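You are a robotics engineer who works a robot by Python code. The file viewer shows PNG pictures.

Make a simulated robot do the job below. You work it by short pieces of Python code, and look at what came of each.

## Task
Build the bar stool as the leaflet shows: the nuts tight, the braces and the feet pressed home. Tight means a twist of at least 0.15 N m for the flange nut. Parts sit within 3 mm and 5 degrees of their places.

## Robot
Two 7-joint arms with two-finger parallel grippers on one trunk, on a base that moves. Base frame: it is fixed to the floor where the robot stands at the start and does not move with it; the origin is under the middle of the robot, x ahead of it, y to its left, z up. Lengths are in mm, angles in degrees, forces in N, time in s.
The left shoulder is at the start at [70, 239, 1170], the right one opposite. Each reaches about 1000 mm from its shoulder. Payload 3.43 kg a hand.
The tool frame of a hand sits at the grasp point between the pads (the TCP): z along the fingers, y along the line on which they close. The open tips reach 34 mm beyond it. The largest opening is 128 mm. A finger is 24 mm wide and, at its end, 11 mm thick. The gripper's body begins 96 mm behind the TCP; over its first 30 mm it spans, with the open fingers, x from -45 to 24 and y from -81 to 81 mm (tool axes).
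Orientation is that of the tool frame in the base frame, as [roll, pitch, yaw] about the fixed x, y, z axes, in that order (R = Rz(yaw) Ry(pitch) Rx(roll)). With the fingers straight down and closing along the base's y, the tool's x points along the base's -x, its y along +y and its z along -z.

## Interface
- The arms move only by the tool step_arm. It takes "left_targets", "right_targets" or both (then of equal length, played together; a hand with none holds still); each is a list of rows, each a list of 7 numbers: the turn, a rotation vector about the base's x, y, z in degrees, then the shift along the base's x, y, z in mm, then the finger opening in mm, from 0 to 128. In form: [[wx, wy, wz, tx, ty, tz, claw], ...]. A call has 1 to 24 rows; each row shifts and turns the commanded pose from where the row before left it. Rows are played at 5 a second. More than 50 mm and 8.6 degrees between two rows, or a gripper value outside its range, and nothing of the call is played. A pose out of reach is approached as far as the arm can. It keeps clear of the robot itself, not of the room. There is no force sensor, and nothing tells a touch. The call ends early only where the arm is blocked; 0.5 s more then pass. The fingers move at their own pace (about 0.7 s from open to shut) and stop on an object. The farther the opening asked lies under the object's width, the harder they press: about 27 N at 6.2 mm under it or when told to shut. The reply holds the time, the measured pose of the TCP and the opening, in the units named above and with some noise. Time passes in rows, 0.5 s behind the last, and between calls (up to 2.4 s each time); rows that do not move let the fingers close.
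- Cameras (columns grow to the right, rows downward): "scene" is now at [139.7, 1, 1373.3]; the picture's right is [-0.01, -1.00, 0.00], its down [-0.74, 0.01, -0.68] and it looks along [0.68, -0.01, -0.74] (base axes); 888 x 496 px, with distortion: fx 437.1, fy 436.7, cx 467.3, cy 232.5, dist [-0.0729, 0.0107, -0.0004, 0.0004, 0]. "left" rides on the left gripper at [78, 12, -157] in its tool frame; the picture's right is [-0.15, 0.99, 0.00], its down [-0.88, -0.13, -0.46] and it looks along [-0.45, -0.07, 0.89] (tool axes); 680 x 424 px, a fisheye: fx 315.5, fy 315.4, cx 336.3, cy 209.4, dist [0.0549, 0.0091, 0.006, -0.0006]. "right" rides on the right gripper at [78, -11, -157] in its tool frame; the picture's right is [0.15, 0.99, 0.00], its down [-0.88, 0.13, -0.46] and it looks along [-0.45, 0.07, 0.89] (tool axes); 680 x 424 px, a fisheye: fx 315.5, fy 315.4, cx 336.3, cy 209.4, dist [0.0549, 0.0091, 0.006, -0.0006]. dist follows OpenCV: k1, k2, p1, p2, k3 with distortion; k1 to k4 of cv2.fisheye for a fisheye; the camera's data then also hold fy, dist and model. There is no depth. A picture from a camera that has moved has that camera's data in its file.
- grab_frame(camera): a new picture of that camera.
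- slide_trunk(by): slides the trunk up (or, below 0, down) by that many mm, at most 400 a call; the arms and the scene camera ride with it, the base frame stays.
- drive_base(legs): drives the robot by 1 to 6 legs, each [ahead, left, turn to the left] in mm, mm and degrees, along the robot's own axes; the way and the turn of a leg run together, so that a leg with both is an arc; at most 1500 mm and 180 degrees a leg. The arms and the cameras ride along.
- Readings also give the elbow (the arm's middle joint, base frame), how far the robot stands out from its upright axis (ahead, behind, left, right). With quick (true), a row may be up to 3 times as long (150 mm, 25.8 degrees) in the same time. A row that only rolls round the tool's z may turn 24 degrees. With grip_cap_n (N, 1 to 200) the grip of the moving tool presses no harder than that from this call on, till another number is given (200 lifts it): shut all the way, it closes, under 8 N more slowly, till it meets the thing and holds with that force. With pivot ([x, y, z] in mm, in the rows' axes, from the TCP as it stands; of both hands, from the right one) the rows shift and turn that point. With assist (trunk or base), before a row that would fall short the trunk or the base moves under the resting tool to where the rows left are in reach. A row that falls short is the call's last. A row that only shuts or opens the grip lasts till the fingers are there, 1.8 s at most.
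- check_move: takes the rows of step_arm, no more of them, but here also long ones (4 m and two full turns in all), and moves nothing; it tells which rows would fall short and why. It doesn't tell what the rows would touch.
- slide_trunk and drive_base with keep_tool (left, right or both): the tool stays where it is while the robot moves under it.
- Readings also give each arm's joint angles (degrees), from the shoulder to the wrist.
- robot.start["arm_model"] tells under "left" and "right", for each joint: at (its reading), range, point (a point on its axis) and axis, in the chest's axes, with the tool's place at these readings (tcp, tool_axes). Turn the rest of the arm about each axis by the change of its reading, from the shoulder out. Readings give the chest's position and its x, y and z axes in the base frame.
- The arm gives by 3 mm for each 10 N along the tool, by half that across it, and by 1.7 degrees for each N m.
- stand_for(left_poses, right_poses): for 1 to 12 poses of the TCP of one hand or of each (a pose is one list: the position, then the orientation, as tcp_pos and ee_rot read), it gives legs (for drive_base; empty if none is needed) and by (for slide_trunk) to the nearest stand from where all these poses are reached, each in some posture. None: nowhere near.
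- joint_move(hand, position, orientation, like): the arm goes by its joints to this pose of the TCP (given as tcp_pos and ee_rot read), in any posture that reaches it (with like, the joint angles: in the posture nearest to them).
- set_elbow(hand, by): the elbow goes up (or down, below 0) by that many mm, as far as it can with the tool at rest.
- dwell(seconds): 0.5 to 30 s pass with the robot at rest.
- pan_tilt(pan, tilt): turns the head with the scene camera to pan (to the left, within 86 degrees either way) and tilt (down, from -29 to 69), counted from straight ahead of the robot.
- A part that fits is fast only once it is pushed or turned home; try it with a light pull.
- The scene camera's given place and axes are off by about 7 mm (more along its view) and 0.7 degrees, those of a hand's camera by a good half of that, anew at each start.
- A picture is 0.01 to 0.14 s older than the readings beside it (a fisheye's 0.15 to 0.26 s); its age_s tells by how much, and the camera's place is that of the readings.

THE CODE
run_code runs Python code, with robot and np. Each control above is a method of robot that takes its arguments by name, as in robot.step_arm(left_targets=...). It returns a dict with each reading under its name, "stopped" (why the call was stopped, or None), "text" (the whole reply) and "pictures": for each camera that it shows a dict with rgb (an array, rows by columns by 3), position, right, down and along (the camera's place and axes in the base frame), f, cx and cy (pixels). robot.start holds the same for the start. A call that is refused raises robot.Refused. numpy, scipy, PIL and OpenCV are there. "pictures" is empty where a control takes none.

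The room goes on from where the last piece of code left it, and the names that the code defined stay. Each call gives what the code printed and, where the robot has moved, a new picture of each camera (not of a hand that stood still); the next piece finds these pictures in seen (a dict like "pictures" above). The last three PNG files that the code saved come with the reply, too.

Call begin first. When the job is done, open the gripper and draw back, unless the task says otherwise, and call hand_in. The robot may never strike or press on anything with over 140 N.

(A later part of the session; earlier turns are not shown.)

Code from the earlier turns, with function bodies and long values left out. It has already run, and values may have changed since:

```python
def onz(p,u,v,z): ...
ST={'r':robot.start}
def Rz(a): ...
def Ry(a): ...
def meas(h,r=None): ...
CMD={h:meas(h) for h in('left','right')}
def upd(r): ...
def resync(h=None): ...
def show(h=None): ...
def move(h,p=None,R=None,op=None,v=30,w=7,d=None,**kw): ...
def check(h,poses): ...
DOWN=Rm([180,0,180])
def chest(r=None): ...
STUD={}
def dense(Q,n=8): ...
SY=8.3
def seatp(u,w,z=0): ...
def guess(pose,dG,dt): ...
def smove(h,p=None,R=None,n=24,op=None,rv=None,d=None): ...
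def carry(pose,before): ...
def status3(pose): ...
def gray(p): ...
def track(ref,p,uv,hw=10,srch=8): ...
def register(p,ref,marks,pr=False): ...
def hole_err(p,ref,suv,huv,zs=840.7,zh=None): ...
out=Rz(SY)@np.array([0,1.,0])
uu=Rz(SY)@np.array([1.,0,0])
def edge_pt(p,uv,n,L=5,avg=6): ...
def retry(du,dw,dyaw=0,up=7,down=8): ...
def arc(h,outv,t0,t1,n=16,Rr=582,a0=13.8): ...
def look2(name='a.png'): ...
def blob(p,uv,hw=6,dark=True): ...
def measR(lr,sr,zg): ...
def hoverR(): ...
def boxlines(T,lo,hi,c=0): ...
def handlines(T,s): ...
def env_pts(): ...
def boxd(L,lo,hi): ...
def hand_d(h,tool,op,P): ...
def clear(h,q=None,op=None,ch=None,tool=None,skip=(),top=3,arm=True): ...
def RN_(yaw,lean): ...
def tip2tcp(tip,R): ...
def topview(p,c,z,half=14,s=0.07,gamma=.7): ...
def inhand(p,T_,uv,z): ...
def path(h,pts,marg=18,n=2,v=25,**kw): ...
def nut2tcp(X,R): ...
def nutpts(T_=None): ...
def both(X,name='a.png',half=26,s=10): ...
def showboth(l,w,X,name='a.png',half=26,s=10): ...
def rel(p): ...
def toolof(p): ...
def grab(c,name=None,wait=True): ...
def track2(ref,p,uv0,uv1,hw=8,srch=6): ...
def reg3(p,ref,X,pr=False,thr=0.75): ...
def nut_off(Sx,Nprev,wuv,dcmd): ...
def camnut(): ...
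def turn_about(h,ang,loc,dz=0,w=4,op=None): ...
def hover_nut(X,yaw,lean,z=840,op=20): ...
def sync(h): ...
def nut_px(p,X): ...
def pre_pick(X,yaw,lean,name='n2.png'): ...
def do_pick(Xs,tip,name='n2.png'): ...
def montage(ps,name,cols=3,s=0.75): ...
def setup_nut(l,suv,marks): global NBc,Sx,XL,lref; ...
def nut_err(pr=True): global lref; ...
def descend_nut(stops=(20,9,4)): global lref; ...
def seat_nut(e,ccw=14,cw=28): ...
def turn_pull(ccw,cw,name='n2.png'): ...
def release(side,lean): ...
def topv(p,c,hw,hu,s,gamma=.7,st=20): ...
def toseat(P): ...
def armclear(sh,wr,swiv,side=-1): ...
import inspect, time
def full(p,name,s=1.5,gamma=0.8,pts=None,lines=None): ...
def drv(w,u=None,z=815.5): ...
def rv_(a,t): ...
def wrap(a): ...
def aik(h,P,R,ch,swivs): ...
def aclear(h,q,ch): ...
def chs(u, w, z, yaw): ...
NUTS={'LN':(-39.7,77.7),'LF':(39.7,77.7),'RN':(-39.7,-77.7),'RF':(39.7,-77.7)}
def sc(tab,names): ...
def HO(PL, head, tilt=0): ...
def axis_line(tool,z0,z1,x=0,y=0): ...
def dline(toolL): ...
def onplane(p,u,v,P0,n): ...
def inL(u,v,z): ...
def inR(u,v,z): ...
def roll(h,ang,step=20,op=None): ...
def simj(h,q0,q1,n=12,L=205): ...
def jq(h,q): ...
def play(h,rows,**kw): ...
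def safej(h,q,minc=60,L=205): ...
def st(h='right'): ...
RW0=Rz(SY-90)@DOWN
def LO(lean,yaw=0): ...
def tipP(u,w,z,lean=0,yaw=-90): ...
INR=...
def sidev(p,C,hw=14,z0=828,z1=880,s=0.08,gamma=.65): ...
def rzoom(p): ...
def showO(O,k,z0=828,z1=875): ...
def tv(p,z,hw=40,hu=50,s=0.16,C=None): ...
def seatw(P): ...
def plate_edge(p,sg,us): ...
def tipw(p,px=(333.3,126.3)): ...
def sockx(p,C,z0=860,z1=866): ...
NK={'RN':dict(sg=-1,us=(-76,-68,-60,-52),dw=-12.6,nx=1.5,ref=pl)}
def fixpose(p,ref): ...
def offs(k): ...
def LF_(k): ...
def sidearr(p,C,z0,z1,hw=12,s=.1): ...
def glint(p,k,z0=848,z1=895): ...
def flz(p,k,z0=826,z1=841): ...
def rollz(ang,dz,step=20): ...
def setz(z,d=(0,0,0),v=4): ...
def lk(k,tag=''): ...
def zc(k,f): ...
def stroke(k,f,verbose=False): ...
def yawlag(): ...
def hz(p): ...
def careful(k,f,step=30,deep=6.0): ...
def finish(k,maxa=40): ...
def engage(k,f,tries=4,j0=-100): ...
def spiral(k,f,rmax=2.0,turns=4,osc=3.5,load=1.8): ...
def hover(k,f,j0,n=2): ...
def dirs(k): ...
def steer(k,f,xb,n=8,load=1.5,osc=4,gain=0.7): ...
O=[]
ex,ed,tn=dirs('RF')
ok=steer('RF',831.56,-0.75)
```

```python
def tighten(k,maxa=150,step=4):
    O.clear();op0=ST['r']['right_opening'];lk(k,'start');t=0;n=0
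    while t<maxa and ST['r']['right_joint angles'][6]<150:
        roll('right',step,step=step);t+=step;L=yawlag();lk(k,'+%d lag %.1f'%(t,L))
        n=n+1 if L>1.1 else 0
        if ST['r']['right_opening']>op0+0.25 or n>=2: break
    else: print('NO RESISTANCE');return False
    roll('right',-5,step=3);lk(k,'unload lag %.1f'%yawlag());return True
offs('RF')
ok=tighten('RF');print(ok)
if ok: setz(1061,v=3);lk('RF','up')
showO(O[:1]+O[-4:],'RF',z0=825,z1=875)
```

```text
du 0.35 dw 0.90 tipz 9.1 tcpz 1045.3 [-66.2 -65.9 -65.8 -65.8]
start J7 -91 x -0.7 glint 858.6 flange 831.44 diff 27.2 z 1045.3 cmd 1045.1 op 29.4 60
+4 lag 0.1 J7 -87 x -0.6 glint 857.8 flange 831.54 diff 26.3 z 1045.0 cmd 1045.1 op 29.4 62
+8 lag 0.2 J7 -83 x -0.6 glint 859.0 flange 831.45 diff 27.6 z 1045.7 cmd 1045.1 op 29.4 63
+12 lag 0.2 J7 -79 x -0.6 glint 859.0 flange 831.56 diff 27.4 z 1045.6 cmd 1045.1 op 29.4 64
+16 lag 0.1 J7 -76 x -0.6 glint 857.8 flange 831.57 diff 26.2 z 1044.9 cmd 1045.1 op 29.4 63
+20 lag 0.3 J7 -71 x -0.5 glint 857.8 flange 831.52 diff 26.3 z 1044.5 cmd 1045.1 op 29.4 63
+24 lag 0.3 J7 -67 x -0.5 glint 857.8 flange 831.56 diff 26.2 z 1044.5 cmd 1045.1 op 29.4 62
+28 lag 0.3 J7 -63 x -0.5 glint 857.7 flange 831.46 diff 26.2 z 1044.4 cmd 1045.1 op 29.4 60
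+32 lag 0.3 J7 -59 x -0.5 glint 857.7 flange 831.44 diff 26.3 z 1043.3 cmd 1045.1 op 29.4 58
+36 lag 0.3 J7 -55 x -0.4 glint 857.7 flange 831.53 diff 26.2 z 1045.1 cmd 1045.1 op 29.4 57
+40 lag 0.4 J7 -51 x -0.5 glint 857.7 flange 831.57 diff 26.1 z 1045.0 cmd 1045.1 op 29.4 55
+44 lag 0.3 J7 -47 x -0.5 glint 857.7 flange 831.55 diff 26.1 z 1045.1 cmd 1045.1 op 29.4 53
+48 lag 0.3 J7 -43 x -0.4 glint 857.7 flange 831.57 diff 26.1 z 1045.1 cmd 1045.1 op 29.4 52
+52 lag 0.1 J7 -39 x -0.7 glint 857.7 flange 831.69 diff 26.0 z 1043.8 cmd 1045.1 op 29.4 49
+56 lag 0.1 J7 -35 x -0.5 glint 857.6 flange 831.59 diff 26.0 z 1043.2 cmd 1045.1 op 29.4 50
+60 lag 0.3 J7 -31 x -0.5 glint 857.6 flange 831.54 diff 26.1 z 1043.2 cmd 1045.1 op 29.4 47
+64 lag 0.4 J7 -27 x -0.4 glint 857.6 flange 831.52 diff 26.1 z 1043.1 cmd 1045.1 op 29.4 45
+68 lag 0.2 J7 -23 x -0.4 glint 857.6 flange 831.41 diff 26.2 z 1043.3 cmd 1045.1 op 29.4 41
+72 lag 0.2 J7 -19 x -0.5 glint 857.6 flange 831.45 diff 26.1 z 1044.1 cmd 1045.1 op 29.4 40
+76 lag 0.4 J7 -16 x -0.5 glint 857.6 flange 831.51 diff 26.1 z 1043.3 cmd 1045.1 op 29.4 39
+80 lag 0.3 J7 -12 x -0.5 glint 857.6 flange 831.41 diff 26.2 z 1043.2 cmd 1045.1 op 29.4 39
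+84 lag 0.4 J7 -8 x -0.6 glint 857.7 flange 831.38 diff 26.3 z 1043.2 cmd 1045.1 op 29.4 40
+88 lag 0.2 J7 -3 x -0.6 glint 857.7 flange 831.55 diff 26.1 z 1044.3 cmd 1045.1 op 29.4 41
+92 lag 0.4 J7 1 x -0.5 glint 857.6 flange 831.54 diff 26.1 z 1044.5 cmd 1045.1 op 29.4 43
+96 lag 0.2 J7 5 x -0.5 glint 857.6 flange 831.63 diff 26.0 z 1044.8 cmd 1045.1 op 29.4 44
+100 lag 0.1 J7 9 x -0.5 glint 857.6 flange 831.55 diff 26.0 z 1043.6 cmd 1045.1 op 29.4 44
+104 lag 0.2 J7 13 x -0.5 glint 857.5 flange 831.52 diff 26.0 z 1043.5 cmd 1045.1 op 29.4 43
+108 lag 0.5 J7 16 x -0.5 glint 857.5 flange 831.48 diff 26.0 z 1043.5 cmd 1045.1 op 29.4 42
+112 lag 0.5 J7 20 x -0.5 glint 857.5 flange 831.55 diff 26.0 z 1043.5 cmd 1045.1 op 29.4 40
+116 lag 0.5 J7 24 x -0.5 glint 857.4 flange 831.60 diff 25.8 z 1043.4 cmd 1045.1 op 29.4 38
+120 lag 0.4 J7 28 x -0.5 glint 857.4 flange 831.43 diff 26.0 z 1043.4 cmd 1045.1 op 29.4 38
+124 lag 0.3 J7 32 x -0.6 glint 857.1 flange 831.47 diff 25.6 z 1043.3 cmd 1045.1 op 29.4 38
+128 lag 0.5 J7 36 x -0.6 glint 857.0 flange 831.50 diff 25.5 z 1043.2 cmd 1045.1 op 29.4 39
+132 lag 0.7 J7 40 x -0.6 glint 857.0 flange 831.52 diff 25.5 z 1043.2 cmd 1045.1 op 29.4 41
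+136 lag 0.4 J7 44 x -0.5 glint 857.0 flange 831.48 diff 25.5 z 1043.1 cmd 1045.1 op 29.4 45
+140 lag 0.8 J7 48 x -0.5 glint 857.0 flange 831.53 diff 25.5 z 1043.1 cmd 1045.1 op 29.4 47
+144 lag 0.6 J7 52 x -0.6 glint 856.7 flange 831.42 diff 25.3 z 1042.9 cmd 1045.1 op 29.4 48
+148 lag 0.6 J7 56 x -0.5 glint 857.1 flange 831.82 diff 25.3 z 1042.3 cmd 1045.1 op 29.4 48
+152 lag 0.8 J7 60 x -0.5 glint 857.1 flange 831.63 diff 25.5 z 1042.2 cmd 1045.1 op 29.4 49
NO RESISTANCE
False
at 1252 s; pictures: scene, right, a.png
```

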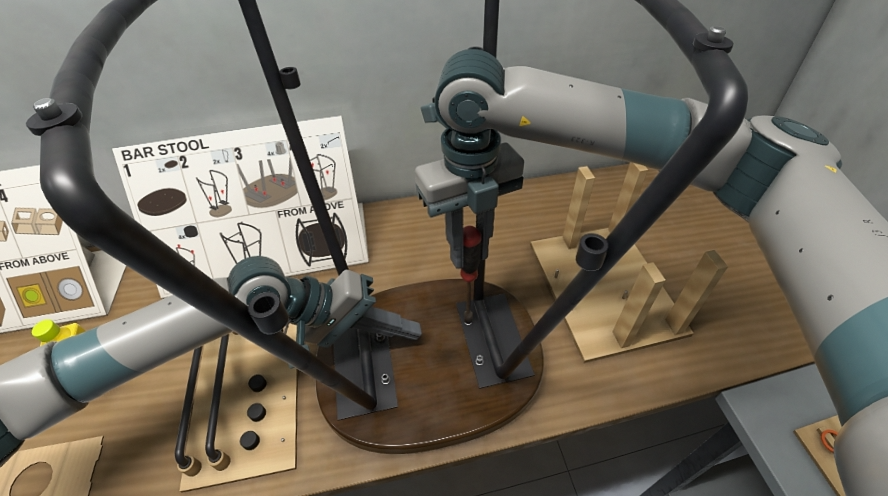

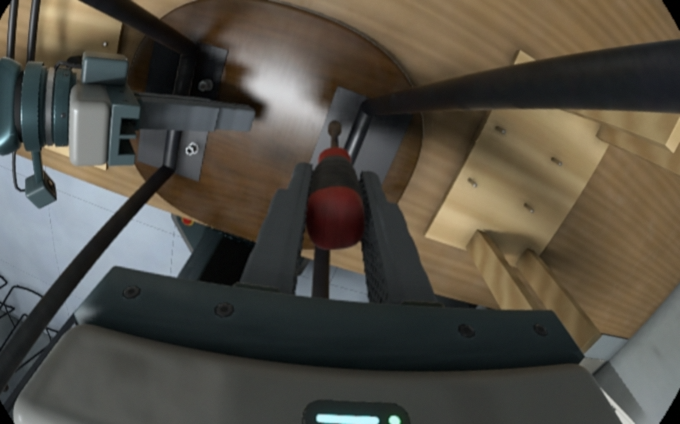

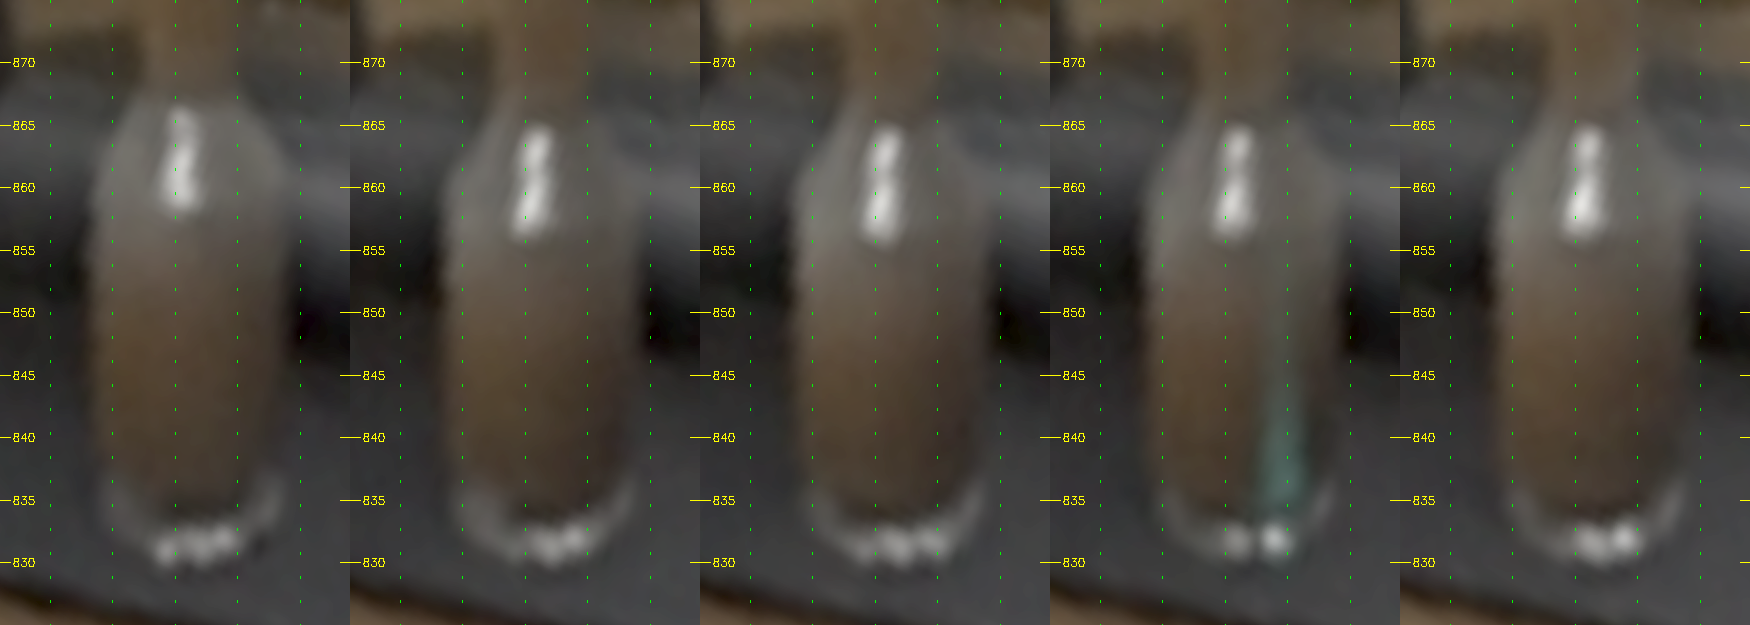

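```python
ok=tighten('RF',step=6);print(ok)
if ok: setz(1061,v=3);lk('RF','up')
st();showO(O[:1]+O[-4:],'RF',z0=825,z1=875)
```

```text
start J7 60 x -0.5 glint 857.0 flange 831.56 diff 25.4 z 1042.2 cmd 1045.1 op 29.4 49
+6 lag 0.7 J7 66 x -0.4 glint 856.2 flange 831.50 diff 24.7 z 1042.1 cmd 1045.1 op 29.4 49
+12 lag 0.7 J7 72 x -0.3 glint 856.1 flange 831.48 diff 24.6 z 1042.1 cmd 1045.1 op 29.4 41
+18 lag 0.6 J7 78 x -0.4 glint 856.3 flange 831.48 diff 24.8 z 1042.0 cmd 1045.1 op 29.4 36
+24 lag 1.1 J7 84 x -0.2 glint 856.1 flange 831.75 diff 24.4 z 1042.0 cmd 1045.1 op 29.4 29
+30 lag 0.8 J7 90 x -0.5 glint 856.2 flange 831.45 diff 24.7 z 1041.9 cmd 1045.1 op 29.4 23
+36 lag 0.8 J7 96 x -0.4 glint 856.3 flange 831.49 diff 24.8 z 1041.9 cmd 1045.1 op 29.4 22
+42 lag 0.9 J7 102 x -0.1 glint 856.1 flange 831.72 diff 24.4 z 1041.8 cmd 1045.1 op 29.4 22
+48 lag 1.2 J7 108 x -0.2 glint 856.2 flange 831.73 diff 24.5 z 1041.8 cmd 1045.1 op 29.4 21
+54 lag 1.1 J7 114 x -0.1 glint 856.0 flange 831.67 diff 24.3 z 1041.7 cmd 1045.1 op 29.4 18
+60 lag 1.4 J7 120 x -0.1 glint 856.1 flange 831.78 diff 24.3 z 1041.7 cmd 1045.1 op 29.4 21
+66 lag 1.2 J7 126 x -0.1 glint 856.1 flange 831.72 diff 24.4 z 1041.7 cmd 1045.1 op 29.4 28
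unload lag -0.3 J7 122 x -0.3 glint 857.8 flange 831.68 diff 26.1 z 1044.5 cmd 1045.1 op 29.3 25
True
up J7 122 x 1.0 glint 873.7 flange 831.49 diff 42.2 z 1059.7 cmd 1061.0 op 29.3 26
J [ 83  22 -78 104 -94 100 122] elb [ 624 -375 1241] tcp [717.6, -53.3, 1059.7] [179.6, 0.1, -41.3] ch 1287.8
at 1269 s; pictures: scene, right, a.png
```

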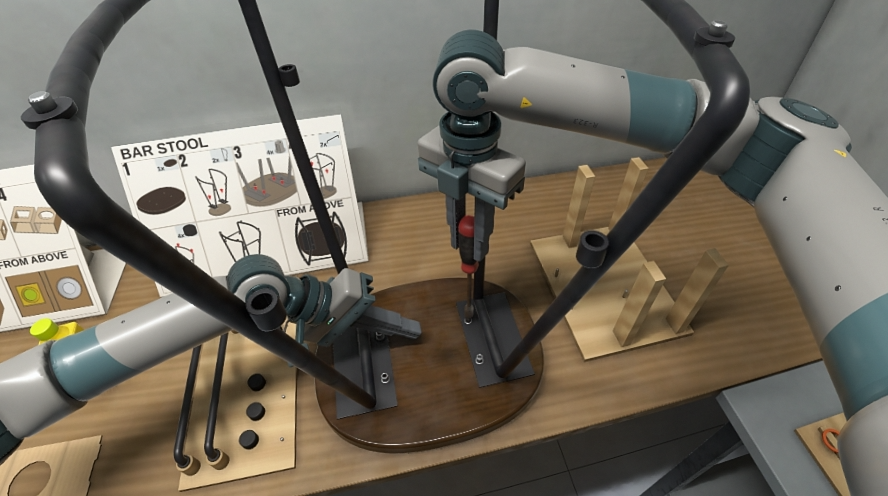

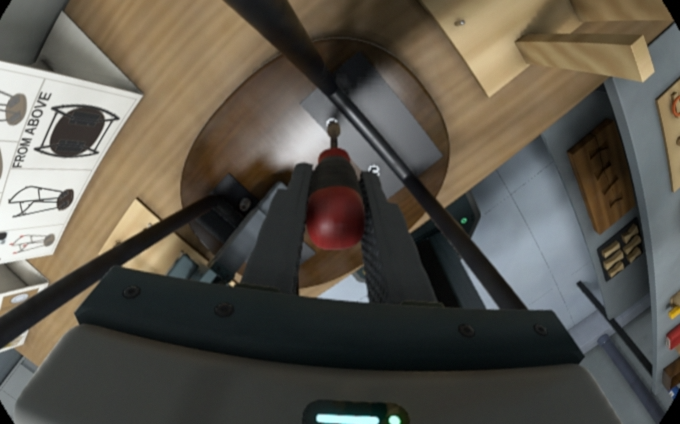

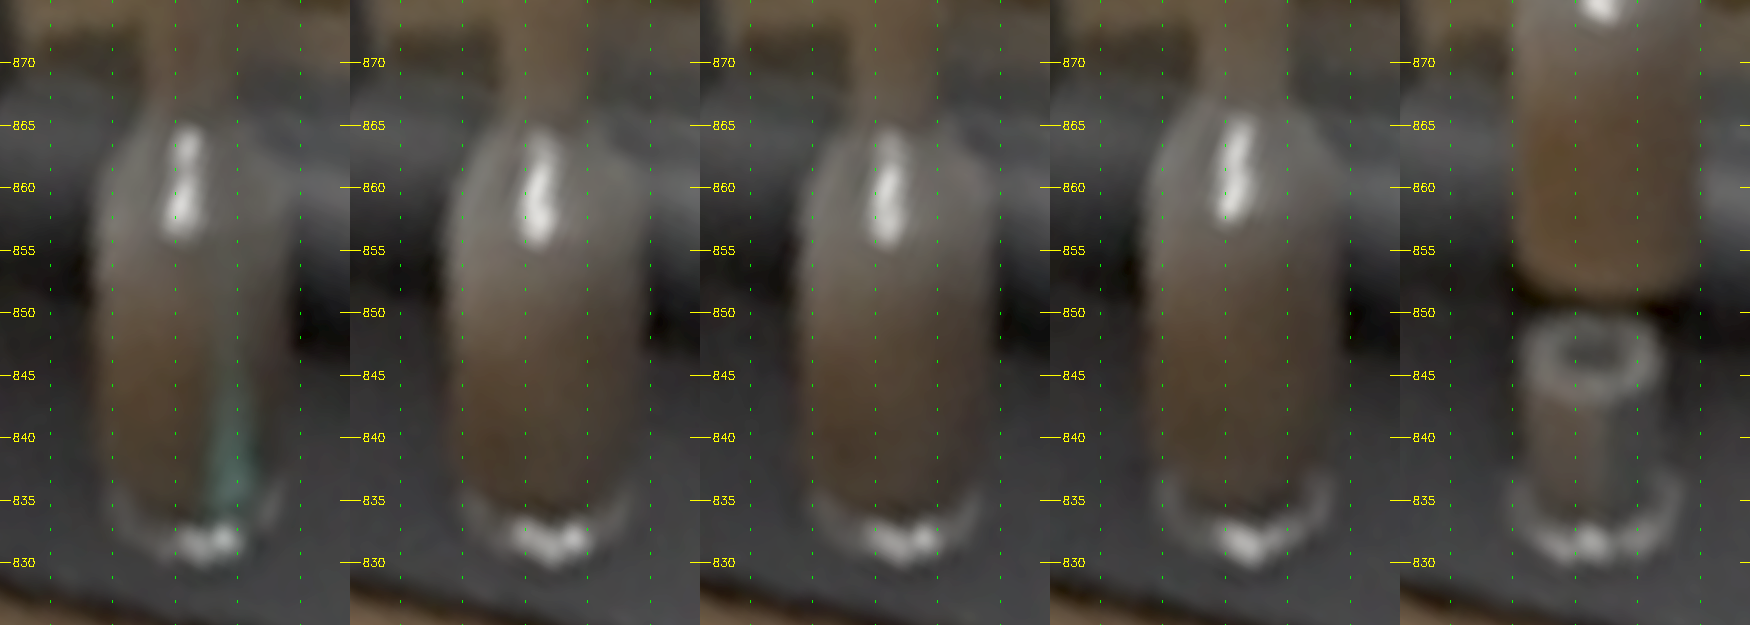

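```python
def OBS(c,az,pitch):
    R=Rz(SY+az)@Ry(pitch)@np.array([[0,0,1],[0,-1,0],[1,0,0.]]);return seatp(*c)-R@np.array([78,12,-157.]),R
P,R=OBS((-220,20,140),-15,10);print(toseat(P).round(),R.round(2),clear('left',op=0,tool=(P,R),arm=False))
t0=time.time();CO=[]
for u in (-730,-660,-590,-520):
    for w in (200,280,360,440,520):
        for z in (1260,1350,1455):
            for yaw in (-60,-45,-30,-15):
                ch=chs(u,w,z,yaw);tab={};ok=True
                for nm_ in ('LN','LF'):
                    row={}
                    for sw,q,m in aik('right',seatp(*NUTS[nm_],225),Rz(SY)@DOWN,ch,(-10,0,10,20)):
                        if m<8 or sw in row or q[0]<0: continue
                        row[sw]=round(aclear('right',q,ch))
                    tab[nm_]=row;ok&=len(row)==4
                if not ok: continue
                L=[(round(m),sw,q.round().astype(int).tolist()) for sw,q,m in aik('left',P,R,ch,(-15,0,15,30))]
                CO.append((min(min(r.values()) for r in tab.values()),(u,w,z,yaw),tab,max(L) if L else None))
for x in sorted([c for c in CO if c[3] and c[3][0]>10],key=lambda x:-x[0])[:12]: print(x)
```

```text
[-81.  -5.  36.] [[ 0.17 -0.12  0.98]
 [-0.02 -0.99 -0.11]
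 [ 0.98  0.   -0.17]] [(56, ('body', 'frame1')), (73, ('finger', 'frame2')), (82, ('finger', 'frame1'))]
(21, (-730, 360, 1260, -15), {'LN': {-10: 22, 0: 24, 10: 35, 20: 47}, 'LF': {-10: 21, 0: 24, 10: 26, 20: 27}}, (12, -15, [55, -11, -100, 62, -23, -78, -74]))
(20, (-660, 360, 1260, -30), {'LN': {-10: 20, 0: 23, 10: 34, 20: 46}, 'LF': {-10: 29, 0: 32, 10: 35, 20: 36}}, (16, -15, [54, 4, -99, 84, -23, -99, -74]))
(12, (-590, 440, 1260, -30), {'LN': {-10: 12, 0: 15, 10: 30, 20: 40}, 'LF': {-10: 37, 0: 38, 10: 47, 20: 63}}, (12, -15, [55, -11, -103, 70, -18, -101, -72]))
(3, (-730, 280, 1350, -15), {'LN': {-10: 3, 0: 12, 10: 15, 20: 20}, 'LF': {-10: 43, 0: 47, 10: 50, 20: 52}}, (20, -15, [48, -3, -102, 63, -31, -76, -67]))
(0, (-590, 360, 1455, -30), {'LN': {-10: 7, 0: 2, 10: 0, 20: 5}, 'LF': {-10: 37, 0: 40, 10: 38, 20: 43}}, (12, -15, [39, -11, -112, 45, -26, -87, -53]))
(-4, (-730, 280, 1260, -15), {'LN': {-10: -4, 0: -1, 10: 12, 20: 21}, 'LF': {-10: 42, 0: 44, 10: 45, 20: 46}}, (24, -15, [54, 1, -99, 79, -26, -83, -77]))
(-15, (-660, 440, 1260, -30), {'LN': {-10: 45, 0: 48, 10: 50, 20: 52}, 'LF': {-10: -15, 0: -12, 10: -9, 20: -7}}, (16, -15, [55, -7, -99, 65, -20, -92, -73]))
(-17, (-590, 360, 1350, -30), {'LN': {-10: -17, 0: -6, 10: -6, 20: -1}, 'LF': {-10: 7, 0: 17, 10: 26, 20: 29}}, (14, -15, [48, -3, -108, 72, -24, -101, -64]))
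(-23, (-660, 360, 1260, -15), {'LN': {-10: -23, 0: -18, 10: -3, 20: 4}, 'LF': {-10: 2, 0: 4, 10: 17, 20: 34}}, (11, -15, [54, -12, -104, 70, -22, -89, -74]))
(-33, (-660, 280, 1455, -15), {'LN': {-10: -21, 0: -30, 10: -33, 20: -24}, 'LF': {-10: 12, 0: 6, 10: 4, 20: 11}}, (11, -15, [39, -12, -112, 43, 145, 74, 126]))
(-35, (-590, 280, 1455, -30), {'LN': {-10: -22, 0: -31, 10: -35, 20: -25}, 'LF': {-10: 9, 0: 2, 10: 0, 20: 7}}, (19, -15, [39, 1, -112, 64, -30, -96, -54]))
(-42, (-660, 280, 1350, -15), {'LN': {-10: -42, 0: -37, 10: -39, 20: -35}, 'LF': {-10: -18, 0: -7, 10: -9, 20: -6}}, (19, -15, [48, -4, -108, 71, -30, -87, -67]))
at 1269 s; pictures: none, as the robot has not moved
```

```python
P,R=OBS((-235,88,155),-42,14);print(toseat(P).round(),clear('left',op=0,tool=(P,R),arm=False))
t0=time.time();CO=[]
for u in (-730,-690,-650,-610,-570,-530):
    for w in (320,360,400,440,480,520,560):
        for z in (1260,1350,1440):
            for yaw in (-45,-37,-30,-22,-15,-8):
                ch=chs(u,w,z,yaw);tab={};ok=True
                L=[(round(m),sw,q.round().astype(int).tolist()) for sw,q,m in aik('left',P,R,ch,(-15,0,15,30))]
                if not L or max(L)[0]<12: continue
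                for nm_ in ('LN','LF'):
                    row={}
                    for sw,q,m in aik('right',seatp(*NUTS[nm_],225),Rz(SY)@DOWN,ch,(-10,0,10,20)):
                        if m<8 or sw in row or q[0]<0: continue
                        row[sw]=round(aclear('right',q,ch));qq=q
                    tab[nm_]=row;ok&=len(row)==4
                if not ok: continue
                CO.append((min(min(r.values()) for r in tab.values()),(u,w,z,yaw),tab,max(L),qq.round().astype(int).tolist()))
for x in sorted(CO,key=lambda x:-x[0])[:14]: print(x)
```

```text
[-128.    8.   41.] [(43, ('body', 'frame1')), (76, ('finger', 'frame1')), (78, ('finger', 'frame2'))]
(47, (-530, 520, 1350, -37), {'LN': {-10: 48, 0: 53, 10: 60, 20: 64}, 'LF': {-10: 47, 0: 57, 10: 66, 20: 72}}, (17, -15, [49, -6, -108, 72, -25, -82, -70]), [95, 6, -111, 62, 104, -75, 16])
(45, (-650, 440, 1440, -22), {'LN': {-10: 45, 0: 48, 10: 48, 20: 53}, 'LF': {-10: 52, 0: 62, 10: 69, 20: 67}}, (13, -15, [43, -10, -108, 49, 139, 55, 121]), [85, 5, -112, 43, 104, -71, 15])
(45, (-610, 440, 1440, -30), {'LN': {-10: 45, 0: 48, 10: 48, 20: 52}, 'LF': {-10: 54, 0: 65, 10: 73, 20: 70}}, (20, -15, [42, -3, -108, 61, 142, 67, 118]), [86, -2, -113, 46, 103, -71, 16])
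(45, (-570, 520, 1350, -30), {'LN': {-10: 48, 0: 53, 10: 60, 20: 64}, 'LF': {-10: 45, 0: 55, 10: 64, 20: 70}}, (12, -15, [49, -11, -107, 65, -27, -72, -71]), [94, 11, -111, 60, 104, -75, 16])
(45, (-530, 440, 1440, -45), {'LN': {-10: 45, 0: 48, 10: 48, 20: 53}, 'LF': {-10: 58, 0: 69, 10: 79, 20: 77}}, (28, -15, [41, 6, -110, 75, -33, -87, -61]), [86, -12, -114, 52, 102, -70, 17])
(43, (-570, 440, 1440, -37), {'LN': {-10: 43, 0: 46, 10: 46, 20: 50}, 'LF': {-10: 58, 0: 69, 10: 79, 20: 77}}, (25, -15, [42, 2, -109, 69, -36, -77, -62]), [86, -6, -113, 50, 102, -70, 17])
(43, (-570, 480, 1440, -30), {'LN': {-10: 43, 0: 46, 10: 46, 20: 50}, 'LF': {-10: 63, 0: 73, 10: 84, 20: 86}}, (13, -15, [42, -10, -112, 53, 146, 68, 119]), [87, 7, -113, 59, 100, -69, 20])
(43, (-570, 520, 1260, -30), {'LN': {-10: 43, 0: 45, 10: 55, 20: 58}, 'LF': {-10: 44, 0: 48, 10: 53, 20: 58}}, (16, -15, [56, -7, -103, 80, -20, -80, -79]), [101, 12, -109, 60, 108, -81, 15])
(43, (-530, 480, 1440, -37), {'LN': {-10: 43, 0: 46, 10: 45, 20: 49}, 'LF': {-10: 63, 0: 70, 10: 80, 20: 87}}, (17, -15, [42, -6, -112, 61, -32, -77, -61]), [88, 3, -113, 61, 100, -69, 21])
(43, (-530, 520, 1260, -37), {'LN': {-10: 43, 0: 45, 10: 55, 20: 58}, 'LF': {-10: 46, 0: 50, 10: 55, 20: 60}}, (20, -15, [55, -3, -104, 86, -20, -90, -78]), [102, 7, -108, 63, 108, -81, 16])
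(41, (-570, 480, 1350, -37), {'LN': {-10: 46, 0: 51, 10: 59, 20: 64}, 'LF': {-10: 41, 0: 50, 10: 58, 20: 64}}, (25, -15, [49, 2, -105, 79, -28, -81, -72]), [93, -2, -110, 52, 105, -76, 14])
(41, (-570, 480, 1440, -37), {'LN': {-10: 51, 0: 57, 10: 63, 20: 68}, 'LF': {-10: 41, 0: 53, 10: 57, 20: 54}}, (20, -15, [42, -3, -108, 60, -34, -73, -61]), [86, -4, -113, 46, 103, -71, 12])
(41, (-530, 480, 1440, -45), {'LN': {-10: 49, 0: 56, 10: 62, 20: 68}, 'LF': {-10: 41, 0: 53, 10: 56, 20: 53}}, (25, -15, [42, 2, -109, 68, -32, -83, -61]), [86, -10, -114, 48, 103, -71, 12])
(40, (-530, 480, 1350, -45), {'LN': {-10: 49, 0: 54, 10: 59, 20: 63}, 'LF': {-10: 40, 0: 49, 10: 58, 20: 63}}, (24, -15, [48, 6, -106, 86, -28, -91, -70]), [94, -8, -110, 54, 105, -76, 14])
at 1269 s; pictures: none, as the robot has not moved
```

```python
setz(1065);roll('right',-122)
ok=path('right',[tipP(10,-68,32,0),tipP(5,-65,34,12)]+INR[:5][::-1],marg=15,skip=());st()
if ok: ok=path('right',[tipP(-250,-370,190,8)],marg=15);st()
ok2=path('left',[(seatp(30,90,72),LO(42)),(seatp(30,165,95),LO(30)),(seatp(30,260,170),LO(20)),(seatp(-20,350,250),LO(0)),(seatp(-80,410,280),LO(0))],marg=15);st('left')
```

```text
[  8. -67. 238.] elb [ -92. -386.  421.] [(30, ('held', 'frame2')), (59, ('fore', 'frame2'))]
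[   5. -106.  233.] elb [-135. -454.  392.] [(31, ('held', 'frame2')), (54, ('wrist', 'frame2'))]
[   9. -150.  223.] elb [-195. -509.  362.] [(29, ('held', 'frame2')), (71, ('wrist', 'frame2'))]
[   8. -235.  235.] elb [-247. -549.  370.] [(43, ('held', 'frame2')), (102, ('finger', 'posts'))]
[  13. -287.  304.] elb [-257. -561.  408.] [(76, ('cam', 'frame2')), (94, ('held', 'posts'))]
[   6. -323.  386.] elb [-246. -553.  466.] [(50, ('cam', 'frame2')), (65, ('held', 'posts'))]
[-151. -358.  398.] elb [-368. -604.  480.] [(85, ('cam', 'frame2')), (85, ('held', 'posts'))]
J [102  70 -67 124 -61 108 -36] elb [ 389 -631 1311] tcp [567.8, -356.8, 1228.2] [179.8, -8.0, 98.3] ch 1263.5
[-252. -398.  393.] elb [-477. -626.  462.] [(156, ('cam', 'frame2')), (183, ('held', 'posts'))]
J [102  85 -62 132 -55 111 -41] elb [ 284 -669 1292] tcp [474.3, -410.8, 1222.9] [179.9, -8.0, 98.3] ch 1263.2
[28. 89. 71.] elb [-126.  554.  250.] [(29, ('finger', 'frame1')), (34, ('body', 'frame1'))]
[ 29. 165.  94.] elb [-132.  581.  292.] [(45, ('finger', 'frame1')), (67, ('body', 'frame1'))]
[ 27. 260. 170.] elb [-161.  623.  359.] [(126, ('body', 'frame1')), (130, ('finger', 'frame1'))]
[-21. 350. 252.] elb [-178.  642.  406.] [(103, ('wrist', 'frame1')), (112, ('fore', 'frame1'))]
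[-80. 410. 277.] elb [-260.  685.  431.] [(154, ('wrist', 'frame1')), (163, ('fore', 'frame1'))]
J [  77   83  -59  136  101 -103   63] elb [ 310  660 1261] tcp [527.3, 413.9, 1107.6] [179.9, 0.2, -171.7] ch 1265.5
at 1300 s; pictures: scene, right, left
```

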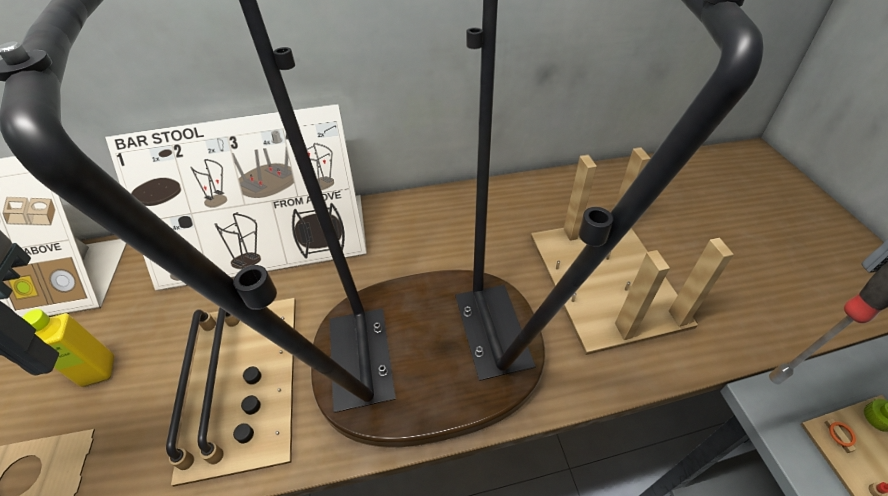

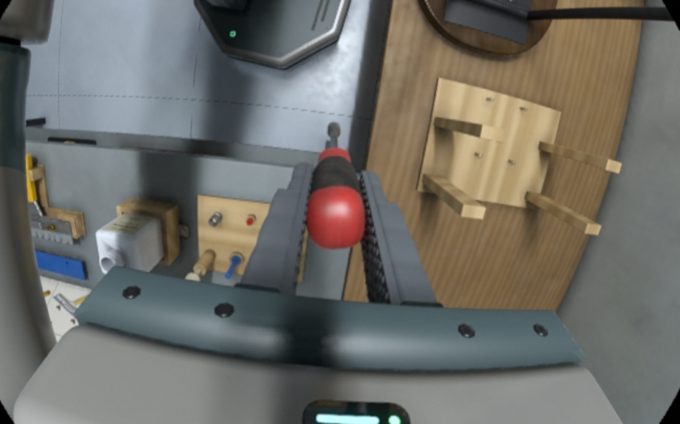

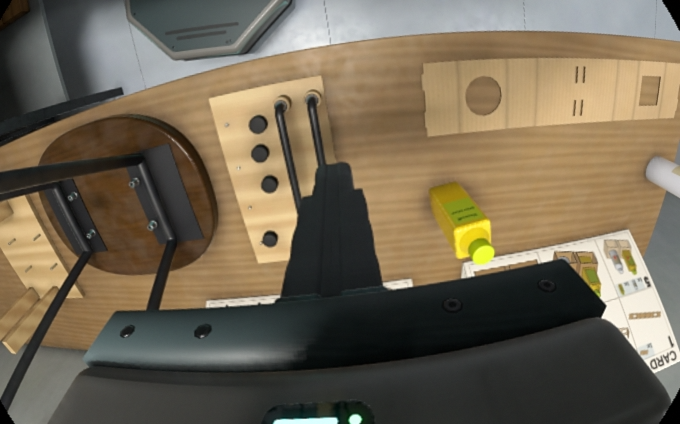

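```python
r=upd(robot.drive_base(legs=[[-290,0,0]]))
r=upd(robot.slide_trunk(by=135));resync()
path('right',[(np.array([190,-330,1150.]),RW0),(np.array([190,-270,1100.]),RW0)],marg=25,n=4);st()
path('left',[(np.array([200,340,1120.]),Rz(SY)@DOWN)],marg=25,n=4);st('left')
r=upd(robot.pan_tilt(pan=70,tilt=60));ps=grab('scene');full(ps,'a.png',s=1.2)
r=upd(robot.pan_tilt(pan=0,tilt=45))
print(r['text'])
```

```text
NOTE ['right hand out of reach, approached as far as the arm can: row 1 (row 1: joint 4 at its end (1 is at the shoulder); short by 13.0 mm and 1.0 degrees)']
SHORT? [  0.5 -32.3  81.1] 3.1
[-527. -318.  424.] elb [-747. -582.  580.] [(278, ('body', 'frame2')), (307, ('cam', 'frame2'))]
J [ 86  83 -66 144 -71  99 -35] elb [  11 -664 1410] tcp [189.8, -371.2, 1254.2] [-179.7, -4.0, 98.3] ch 1400.6
NOTE ['left hand out of reach, approached as far as the arm can: row 4 (row 4: joint 4 at its end (1 is at the shoulder); short by 13.0 mm and 0.0 degrees)']
NOTE ['left hand out of reach, approached as far as the arm can: row 1 (row 1: joint 4 at its end (1 is at the shoulder); short by 18.0 mm and 0.0 degrees)']
SHORT? [16.6 28.6 47.3] 0.3
[-394.  410.  337.] elb [-531.  723.  543.] [(247, ('body', 'frame1')), (253, ('wrist', 'frame1'))]
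J [ 66  80 -63 144  90 -95  72] elb [  36  658 1373] tcp [216.6, 368.6, 1167.3] [-179.8, -0.2, -171.6] ch 1400.6
clock: 1314.3
left_tcp_pos: [216.3, 368.6, 1167.4]
left_ee_rot: [-179.8, -0.2, -171.6]
left_opening: 0.1
left_joint angles: [66.0, 79.8, -63.0, 144.3, 90.5, -95.1, 72.1]
left_elbow: [35.5, 658.1, 1373.2]
right_tcp_pos: [189.6, -371.1, 1253.9]
right_ee_rot: [-179.7, -4.0, 98.3]
right_opening: 29.4
right_joint angles: [86.4, 83.3, -65.6, 144.2, -70.6, 99.1, -35.3]
right_elbow: [10.8, -664.0, 1410.3]
trunk travel left (down, up): [-880.0, 60.0]
robot x, y, heading: [-137.4, 1.6, -0.2]
stands out: [405.0, 299.0, 730.0, 735.0]
chest position: [-134.3, -1.4, 1400.6]
chest axes: [[1.0, -0.0024, -0.0022], [0.0024, 1.0, 0.0001], [0.0022, -0.0001, 1.0]]
head pan, tilt: [0.1, 45.0]
at 1314 s; pictures: scene, right, left, a.png
```

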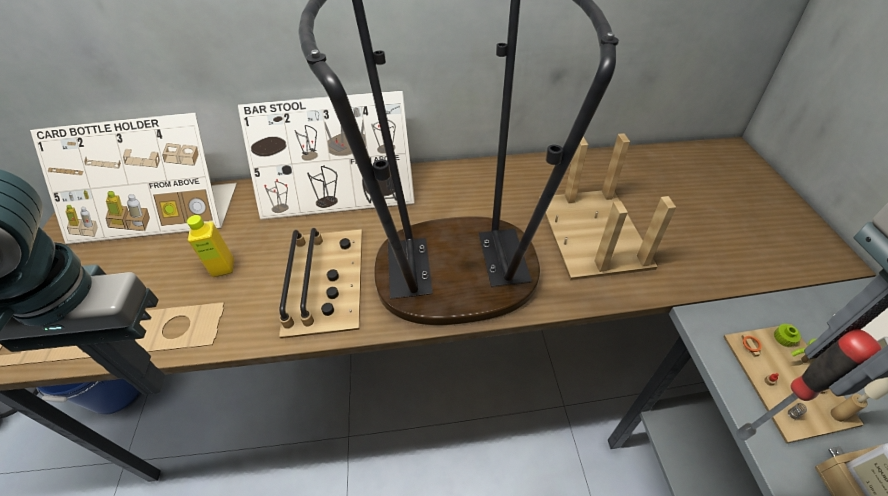

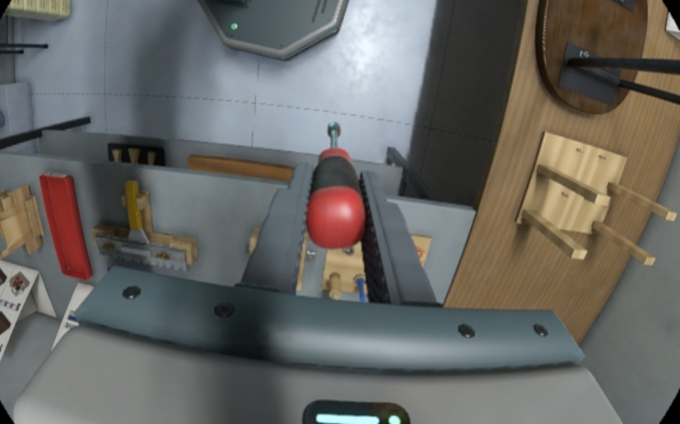

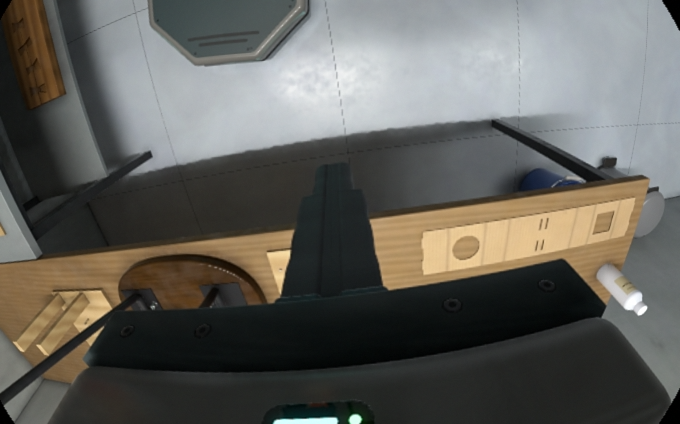

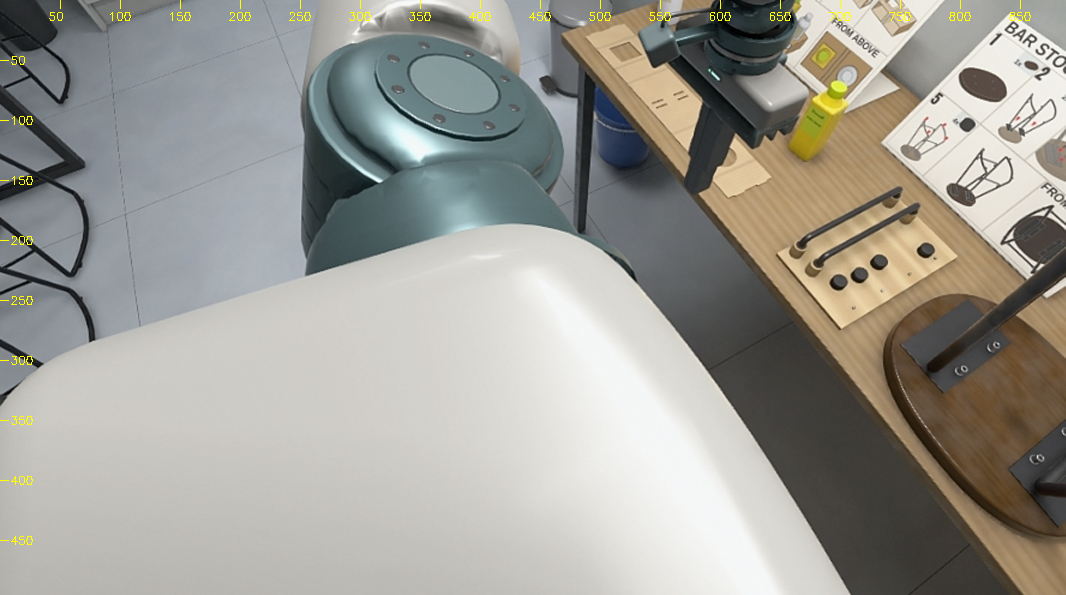

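```python
for nm_,uv in dict(chair1=(78,283),chair2=(72,190),chair3=(55,70),tableleg=(485,192),bucket=(520,135),bin=(460,75)).items(): print(nm_,onz(ps,uv[0],uv[1],0).round())
resync()
path('right',[(np.array([250,-330,1110.]),RW0)],marg=25,n=4);st()
path('left',[(np.array([240,340,1080.]),Rz(SY)@DOWN)],marg=25,n=4);st('left')
B1=seatp(-570,480,0)[:2];print(B1)
for h in ('left','right'):
    print(h,[clear(h,ST['r'][h+'_joint angles'],ch=(np.array([x+5,y,1400.]),Rz(a)),top=1)[0] for x,y,a in [(-137,100,0),(-137,250,0),(-137,410,0),(-137,410,-13),(-137,410,-27),(-50,410,-27),(32,412,-27)]])
```

```text
chair1 [-1349.  1233.    -0.]
chair2 [-1419.  1760.     0.]
chair3 [-1621.  2741.     0.]
tableleg [ 396. 1066.    0.]
bucket [ 675. 1317.    0.]
bin [ 547. 1813.    0.]
[-463. -285.  277.] elb [-658. -565.  518.] [(222, ('wrist', 'frame2')), (231, ('body', 'frame2'))]
J [ 73  71 -81 141 -99  90 -29] elb [  96 -634 1348] tcp [248.4, -329.1, 1107.7] [180.0, 0.0, 98.1] ch 1396.9
[-375.  380.  248.] elb [-498.  699.  492.] [(226, ('wrist', 'frame1')), (233, ('body', 'frame1'))]
J [ 58  72 -70 140  76 -90  75] elb [  72  639 1323] tcp [239.7, 341.2, 1078.4] [-179.8, -0.3, -171.6] ch 1396.9
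[ 32.36092738 412.42669812]
left [(302, ('body', 'frame1')), (373, ('finger', 'braces')), (411, ('finger', 'bottle')), (327, ('finger', 'bottle')), (277, ('finger', 'bottle')), (196, ('finger', 'bottle')), (124, ('finger', 'bottle'))]
right [(173, ('wrist', 'frame2')), (174, ('wrist', 'frame2')), (131, ('wrist', 'frame1')), (242, ('wrist', 'frame1')), (358, ('cam', 'frame1')), (278, ('cam', 'frame1')), (204, ('cam', 'frame1'))]
at 1319 s; pictures: scene, right, left
```

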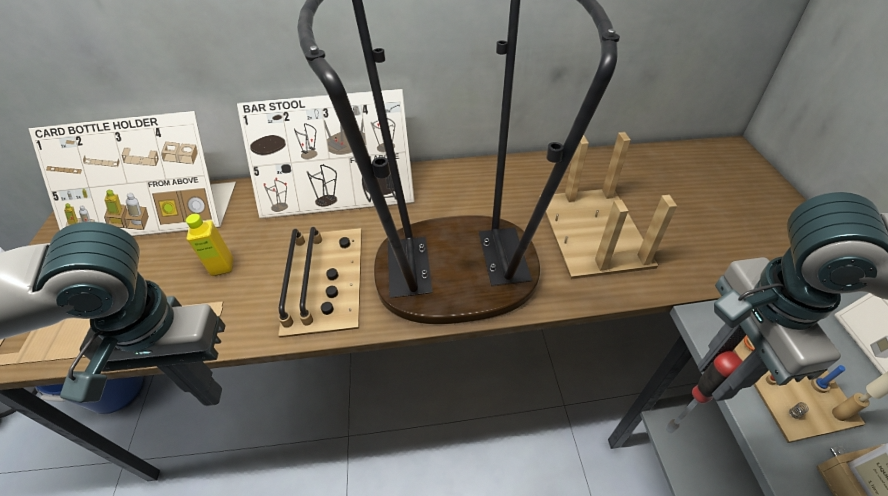

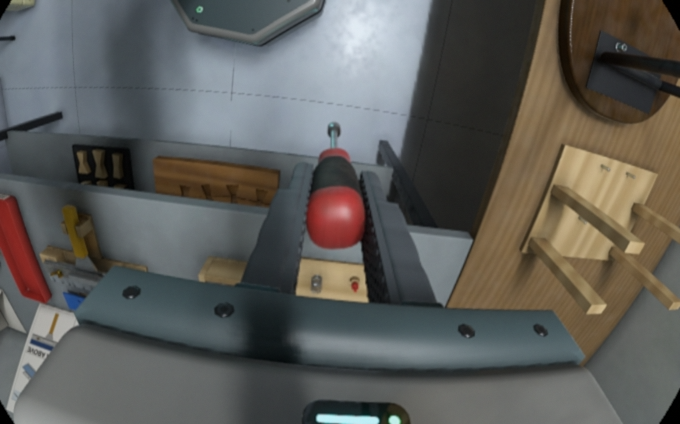

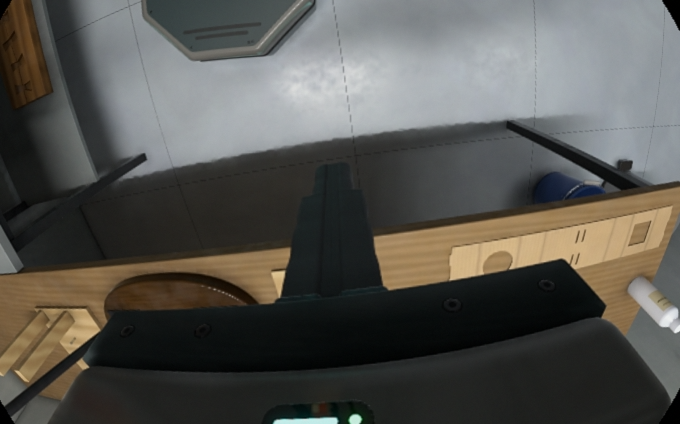

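```python
r=upd(robot.drive_base(legs=[[0,410,0],[0,0,-26.5]]));resync();show('left');show('right')
PO,RO=OBS((-235,88,155),-42,14)
Pw=PO+np.array([-169,0,0])-RO[:,2]*60+[0,0,90]+out*60
print(Pw.round())
for sw,q,m in aik('left',Pw,RO,chest(),(-30,-15,0,15)): print(sw,q.round(),round(m))
az=SY-42
check('left',[(np.array([330,480,1050.]),Rz(az+90)@DOWN),(np.array([330,380,1020.]),Rz(az+180)@DOWN),(Pw,RO)])
```

```text
left [355.3, 550.0, 1079.5] [-179.8, -0.3, 161.3] op 0.1 J [57.8, 72.4, -69.9, 140.5, 76.0, -90.2, 75.0] elb [342.2, 890.8, 1321.4]
t 1322.7 chest [-132.5, 418.1, 1396.8] base [-138.5, 414.9, -26.9] stopped None
right [57.3, -51.1, 1108.1] [180.0, 0.0, 71.0] op 29.4 J [72.6, 70.8, -80.6, 140.7, -99.1, 89.9, -28.8] elb [-217.2, -254.4, 1350.5]
t 1322.7 chest [-132.5, 418.1, 1396.8] base [-138.5, 414.9, -26.9] stopped None
[312. 100. 976.]
-30 [ 41.  10. -98. 104. -37. -91. -88.] 24
-30 [ 41.  10. -98. 104. 143.  91.  92.] 21
-15 [  51.    8. -110.  104.  -29.  -98.  -77.] 17
-15 [  51.    8. -110.  104.  151.   98.  103.] 13
0 [  60.    3. -122.  104.  -19. -103.  -65.] 12
0 [  60.    3. -122.  104.  161.  103.  115.] 3
15 [  69.   -3. -132.  104.   -8. -106.  -52.] 9
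left hand would fall short: row 2, 3 (row 2: joint 6, 7 at its end (1 is at the shoulder); short by 82.0 mm and 71.0 degrees; another posture of the arm reaches the last pose; with assist the robot looks for a place from which the rows are in reach)
at 1323 s; pictures: scene, right, left
```

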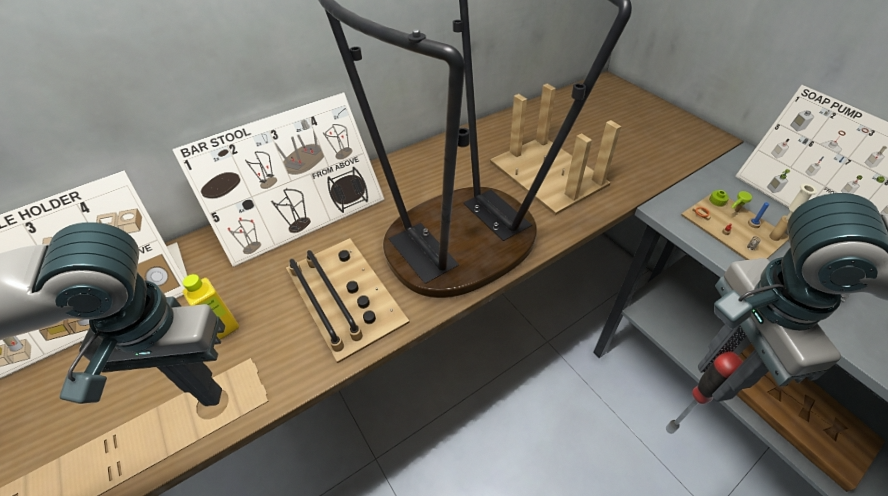

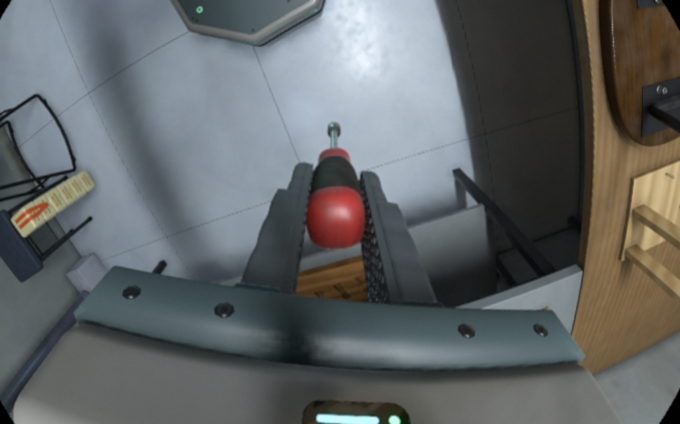

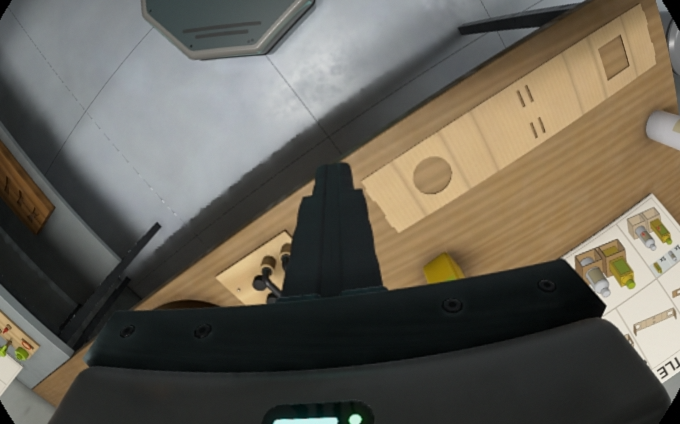

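```python
qL0=np.array(ST['r']['left_joint angles']);qL1=np.array([44,22,-98,108,-35,-88,-85.])
simj('left',qL0,qL1,8,L=34)
```

```text
0.0 tcp [ 352.  552. 1081.] tip [ 352.  552. 1047.] elb [ 342.  890. 1323.] [(276, ('finger', 'bottle'))]
0.12 tcp [ 393.  518. 1045.] tip [ 398.  518. 1011.] elb [ 362.  857. 1293.] [(219, ('finger', 'braces'))]
0.25 tcp [ 426.  481. 1013.] tip [436. 480. 980.] elb [ 376.  822. 1262.] [(162, ('finger', 'braces'))]
0.38 tcp [451. 439. 986.] tip [466. 438. 955.] elb [ 385.  785. 1232.] [(113, ('finger', 'braces'))]
0.5 tcp [466. 393. 966.] tip [485. 389. 938.] elb [ 388.  746. 1202.] [(80, ('finger', 'braces'))]
0.62 tcp [469. 342. 954.] tip [492. 336. 930.] elb [ 385.  707. 1173.] [(68, ('finger', 'braces'))]
0.75 tcp [459. 287. 950.] tip [486. 278. 931.] elb [ 377.  667. 1147.] [(88, ('finger', 'braces'))]
0.88 tcp [435. 231. 956.] tip [464. 219. 942.] elb [ 363.  627. 1122.] [(110, ('finger', 'frame1'))]
1.0 tcp [396. 176. 971.] tip [425. 159. 963.] elb [ 345.  587. 1100.] [(106, ('finger', 'frame1'))]
at 1323 s; pictures: none, as the robot has not moved
```

```python
for q in ([52,48,-84,134,20,-85,-5],[46,24,-98,120,-33,-86,-83]):
    if not safej('left',q,minc=90,L=34): print('off');break
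print(clear('left'),toseat(meas('left')[0]).round())
for h in ('left','right'):
    print(h,[clear(h,ST['r'][h+'_joint angles'],ch=(np.array([x+5,y,1400.]),Rz(a)),top=1)[0] for x,y,a in [(-137,415,-27),(-50,415,-27),(32,415,-27)]])
```

```text
left [413.2, 354.3, 1007.3] [143.4, 2.1, 61.6] op 0.1 J [51.0, 48.1, -82.8, 134.6, 19.8, -85.7, -5.5] elb [386.5, 751.0, 1205.9]
t 1325.5 chest [-133.0, 416.9, 1396.9] base [-138.5, 414.9, -26.9] stopped None
left [347.9, 164.5, 1024.6] [155.4, -73.6, -14.7] op 0.1 J [44.3, 24.1, -96.2, 120.7, -33.7, -85.9, -85.1] elb [351.0, 601.3, 1103.3]
t 1328.0 chest [-134.0, 414.2, 1396.7] base [-138.5, 414.9, -26.9] stopped None
[(134, ('finger', 'frame1')), (229, ('body', 'frame1')), (238, ('cam', 'frame1'))] [-294.  189.  194.]
left [(132, ('finger', 'frame1')), (52, ('finger', 'frame1')), (5, ('finger', 'frame1'))]
right [(356, ('cam', 'frame1')), (276, ('cam', 'frame1')), (203, ('cam', 'frame1'))]
at 1328 s; pictures: scene, left
```

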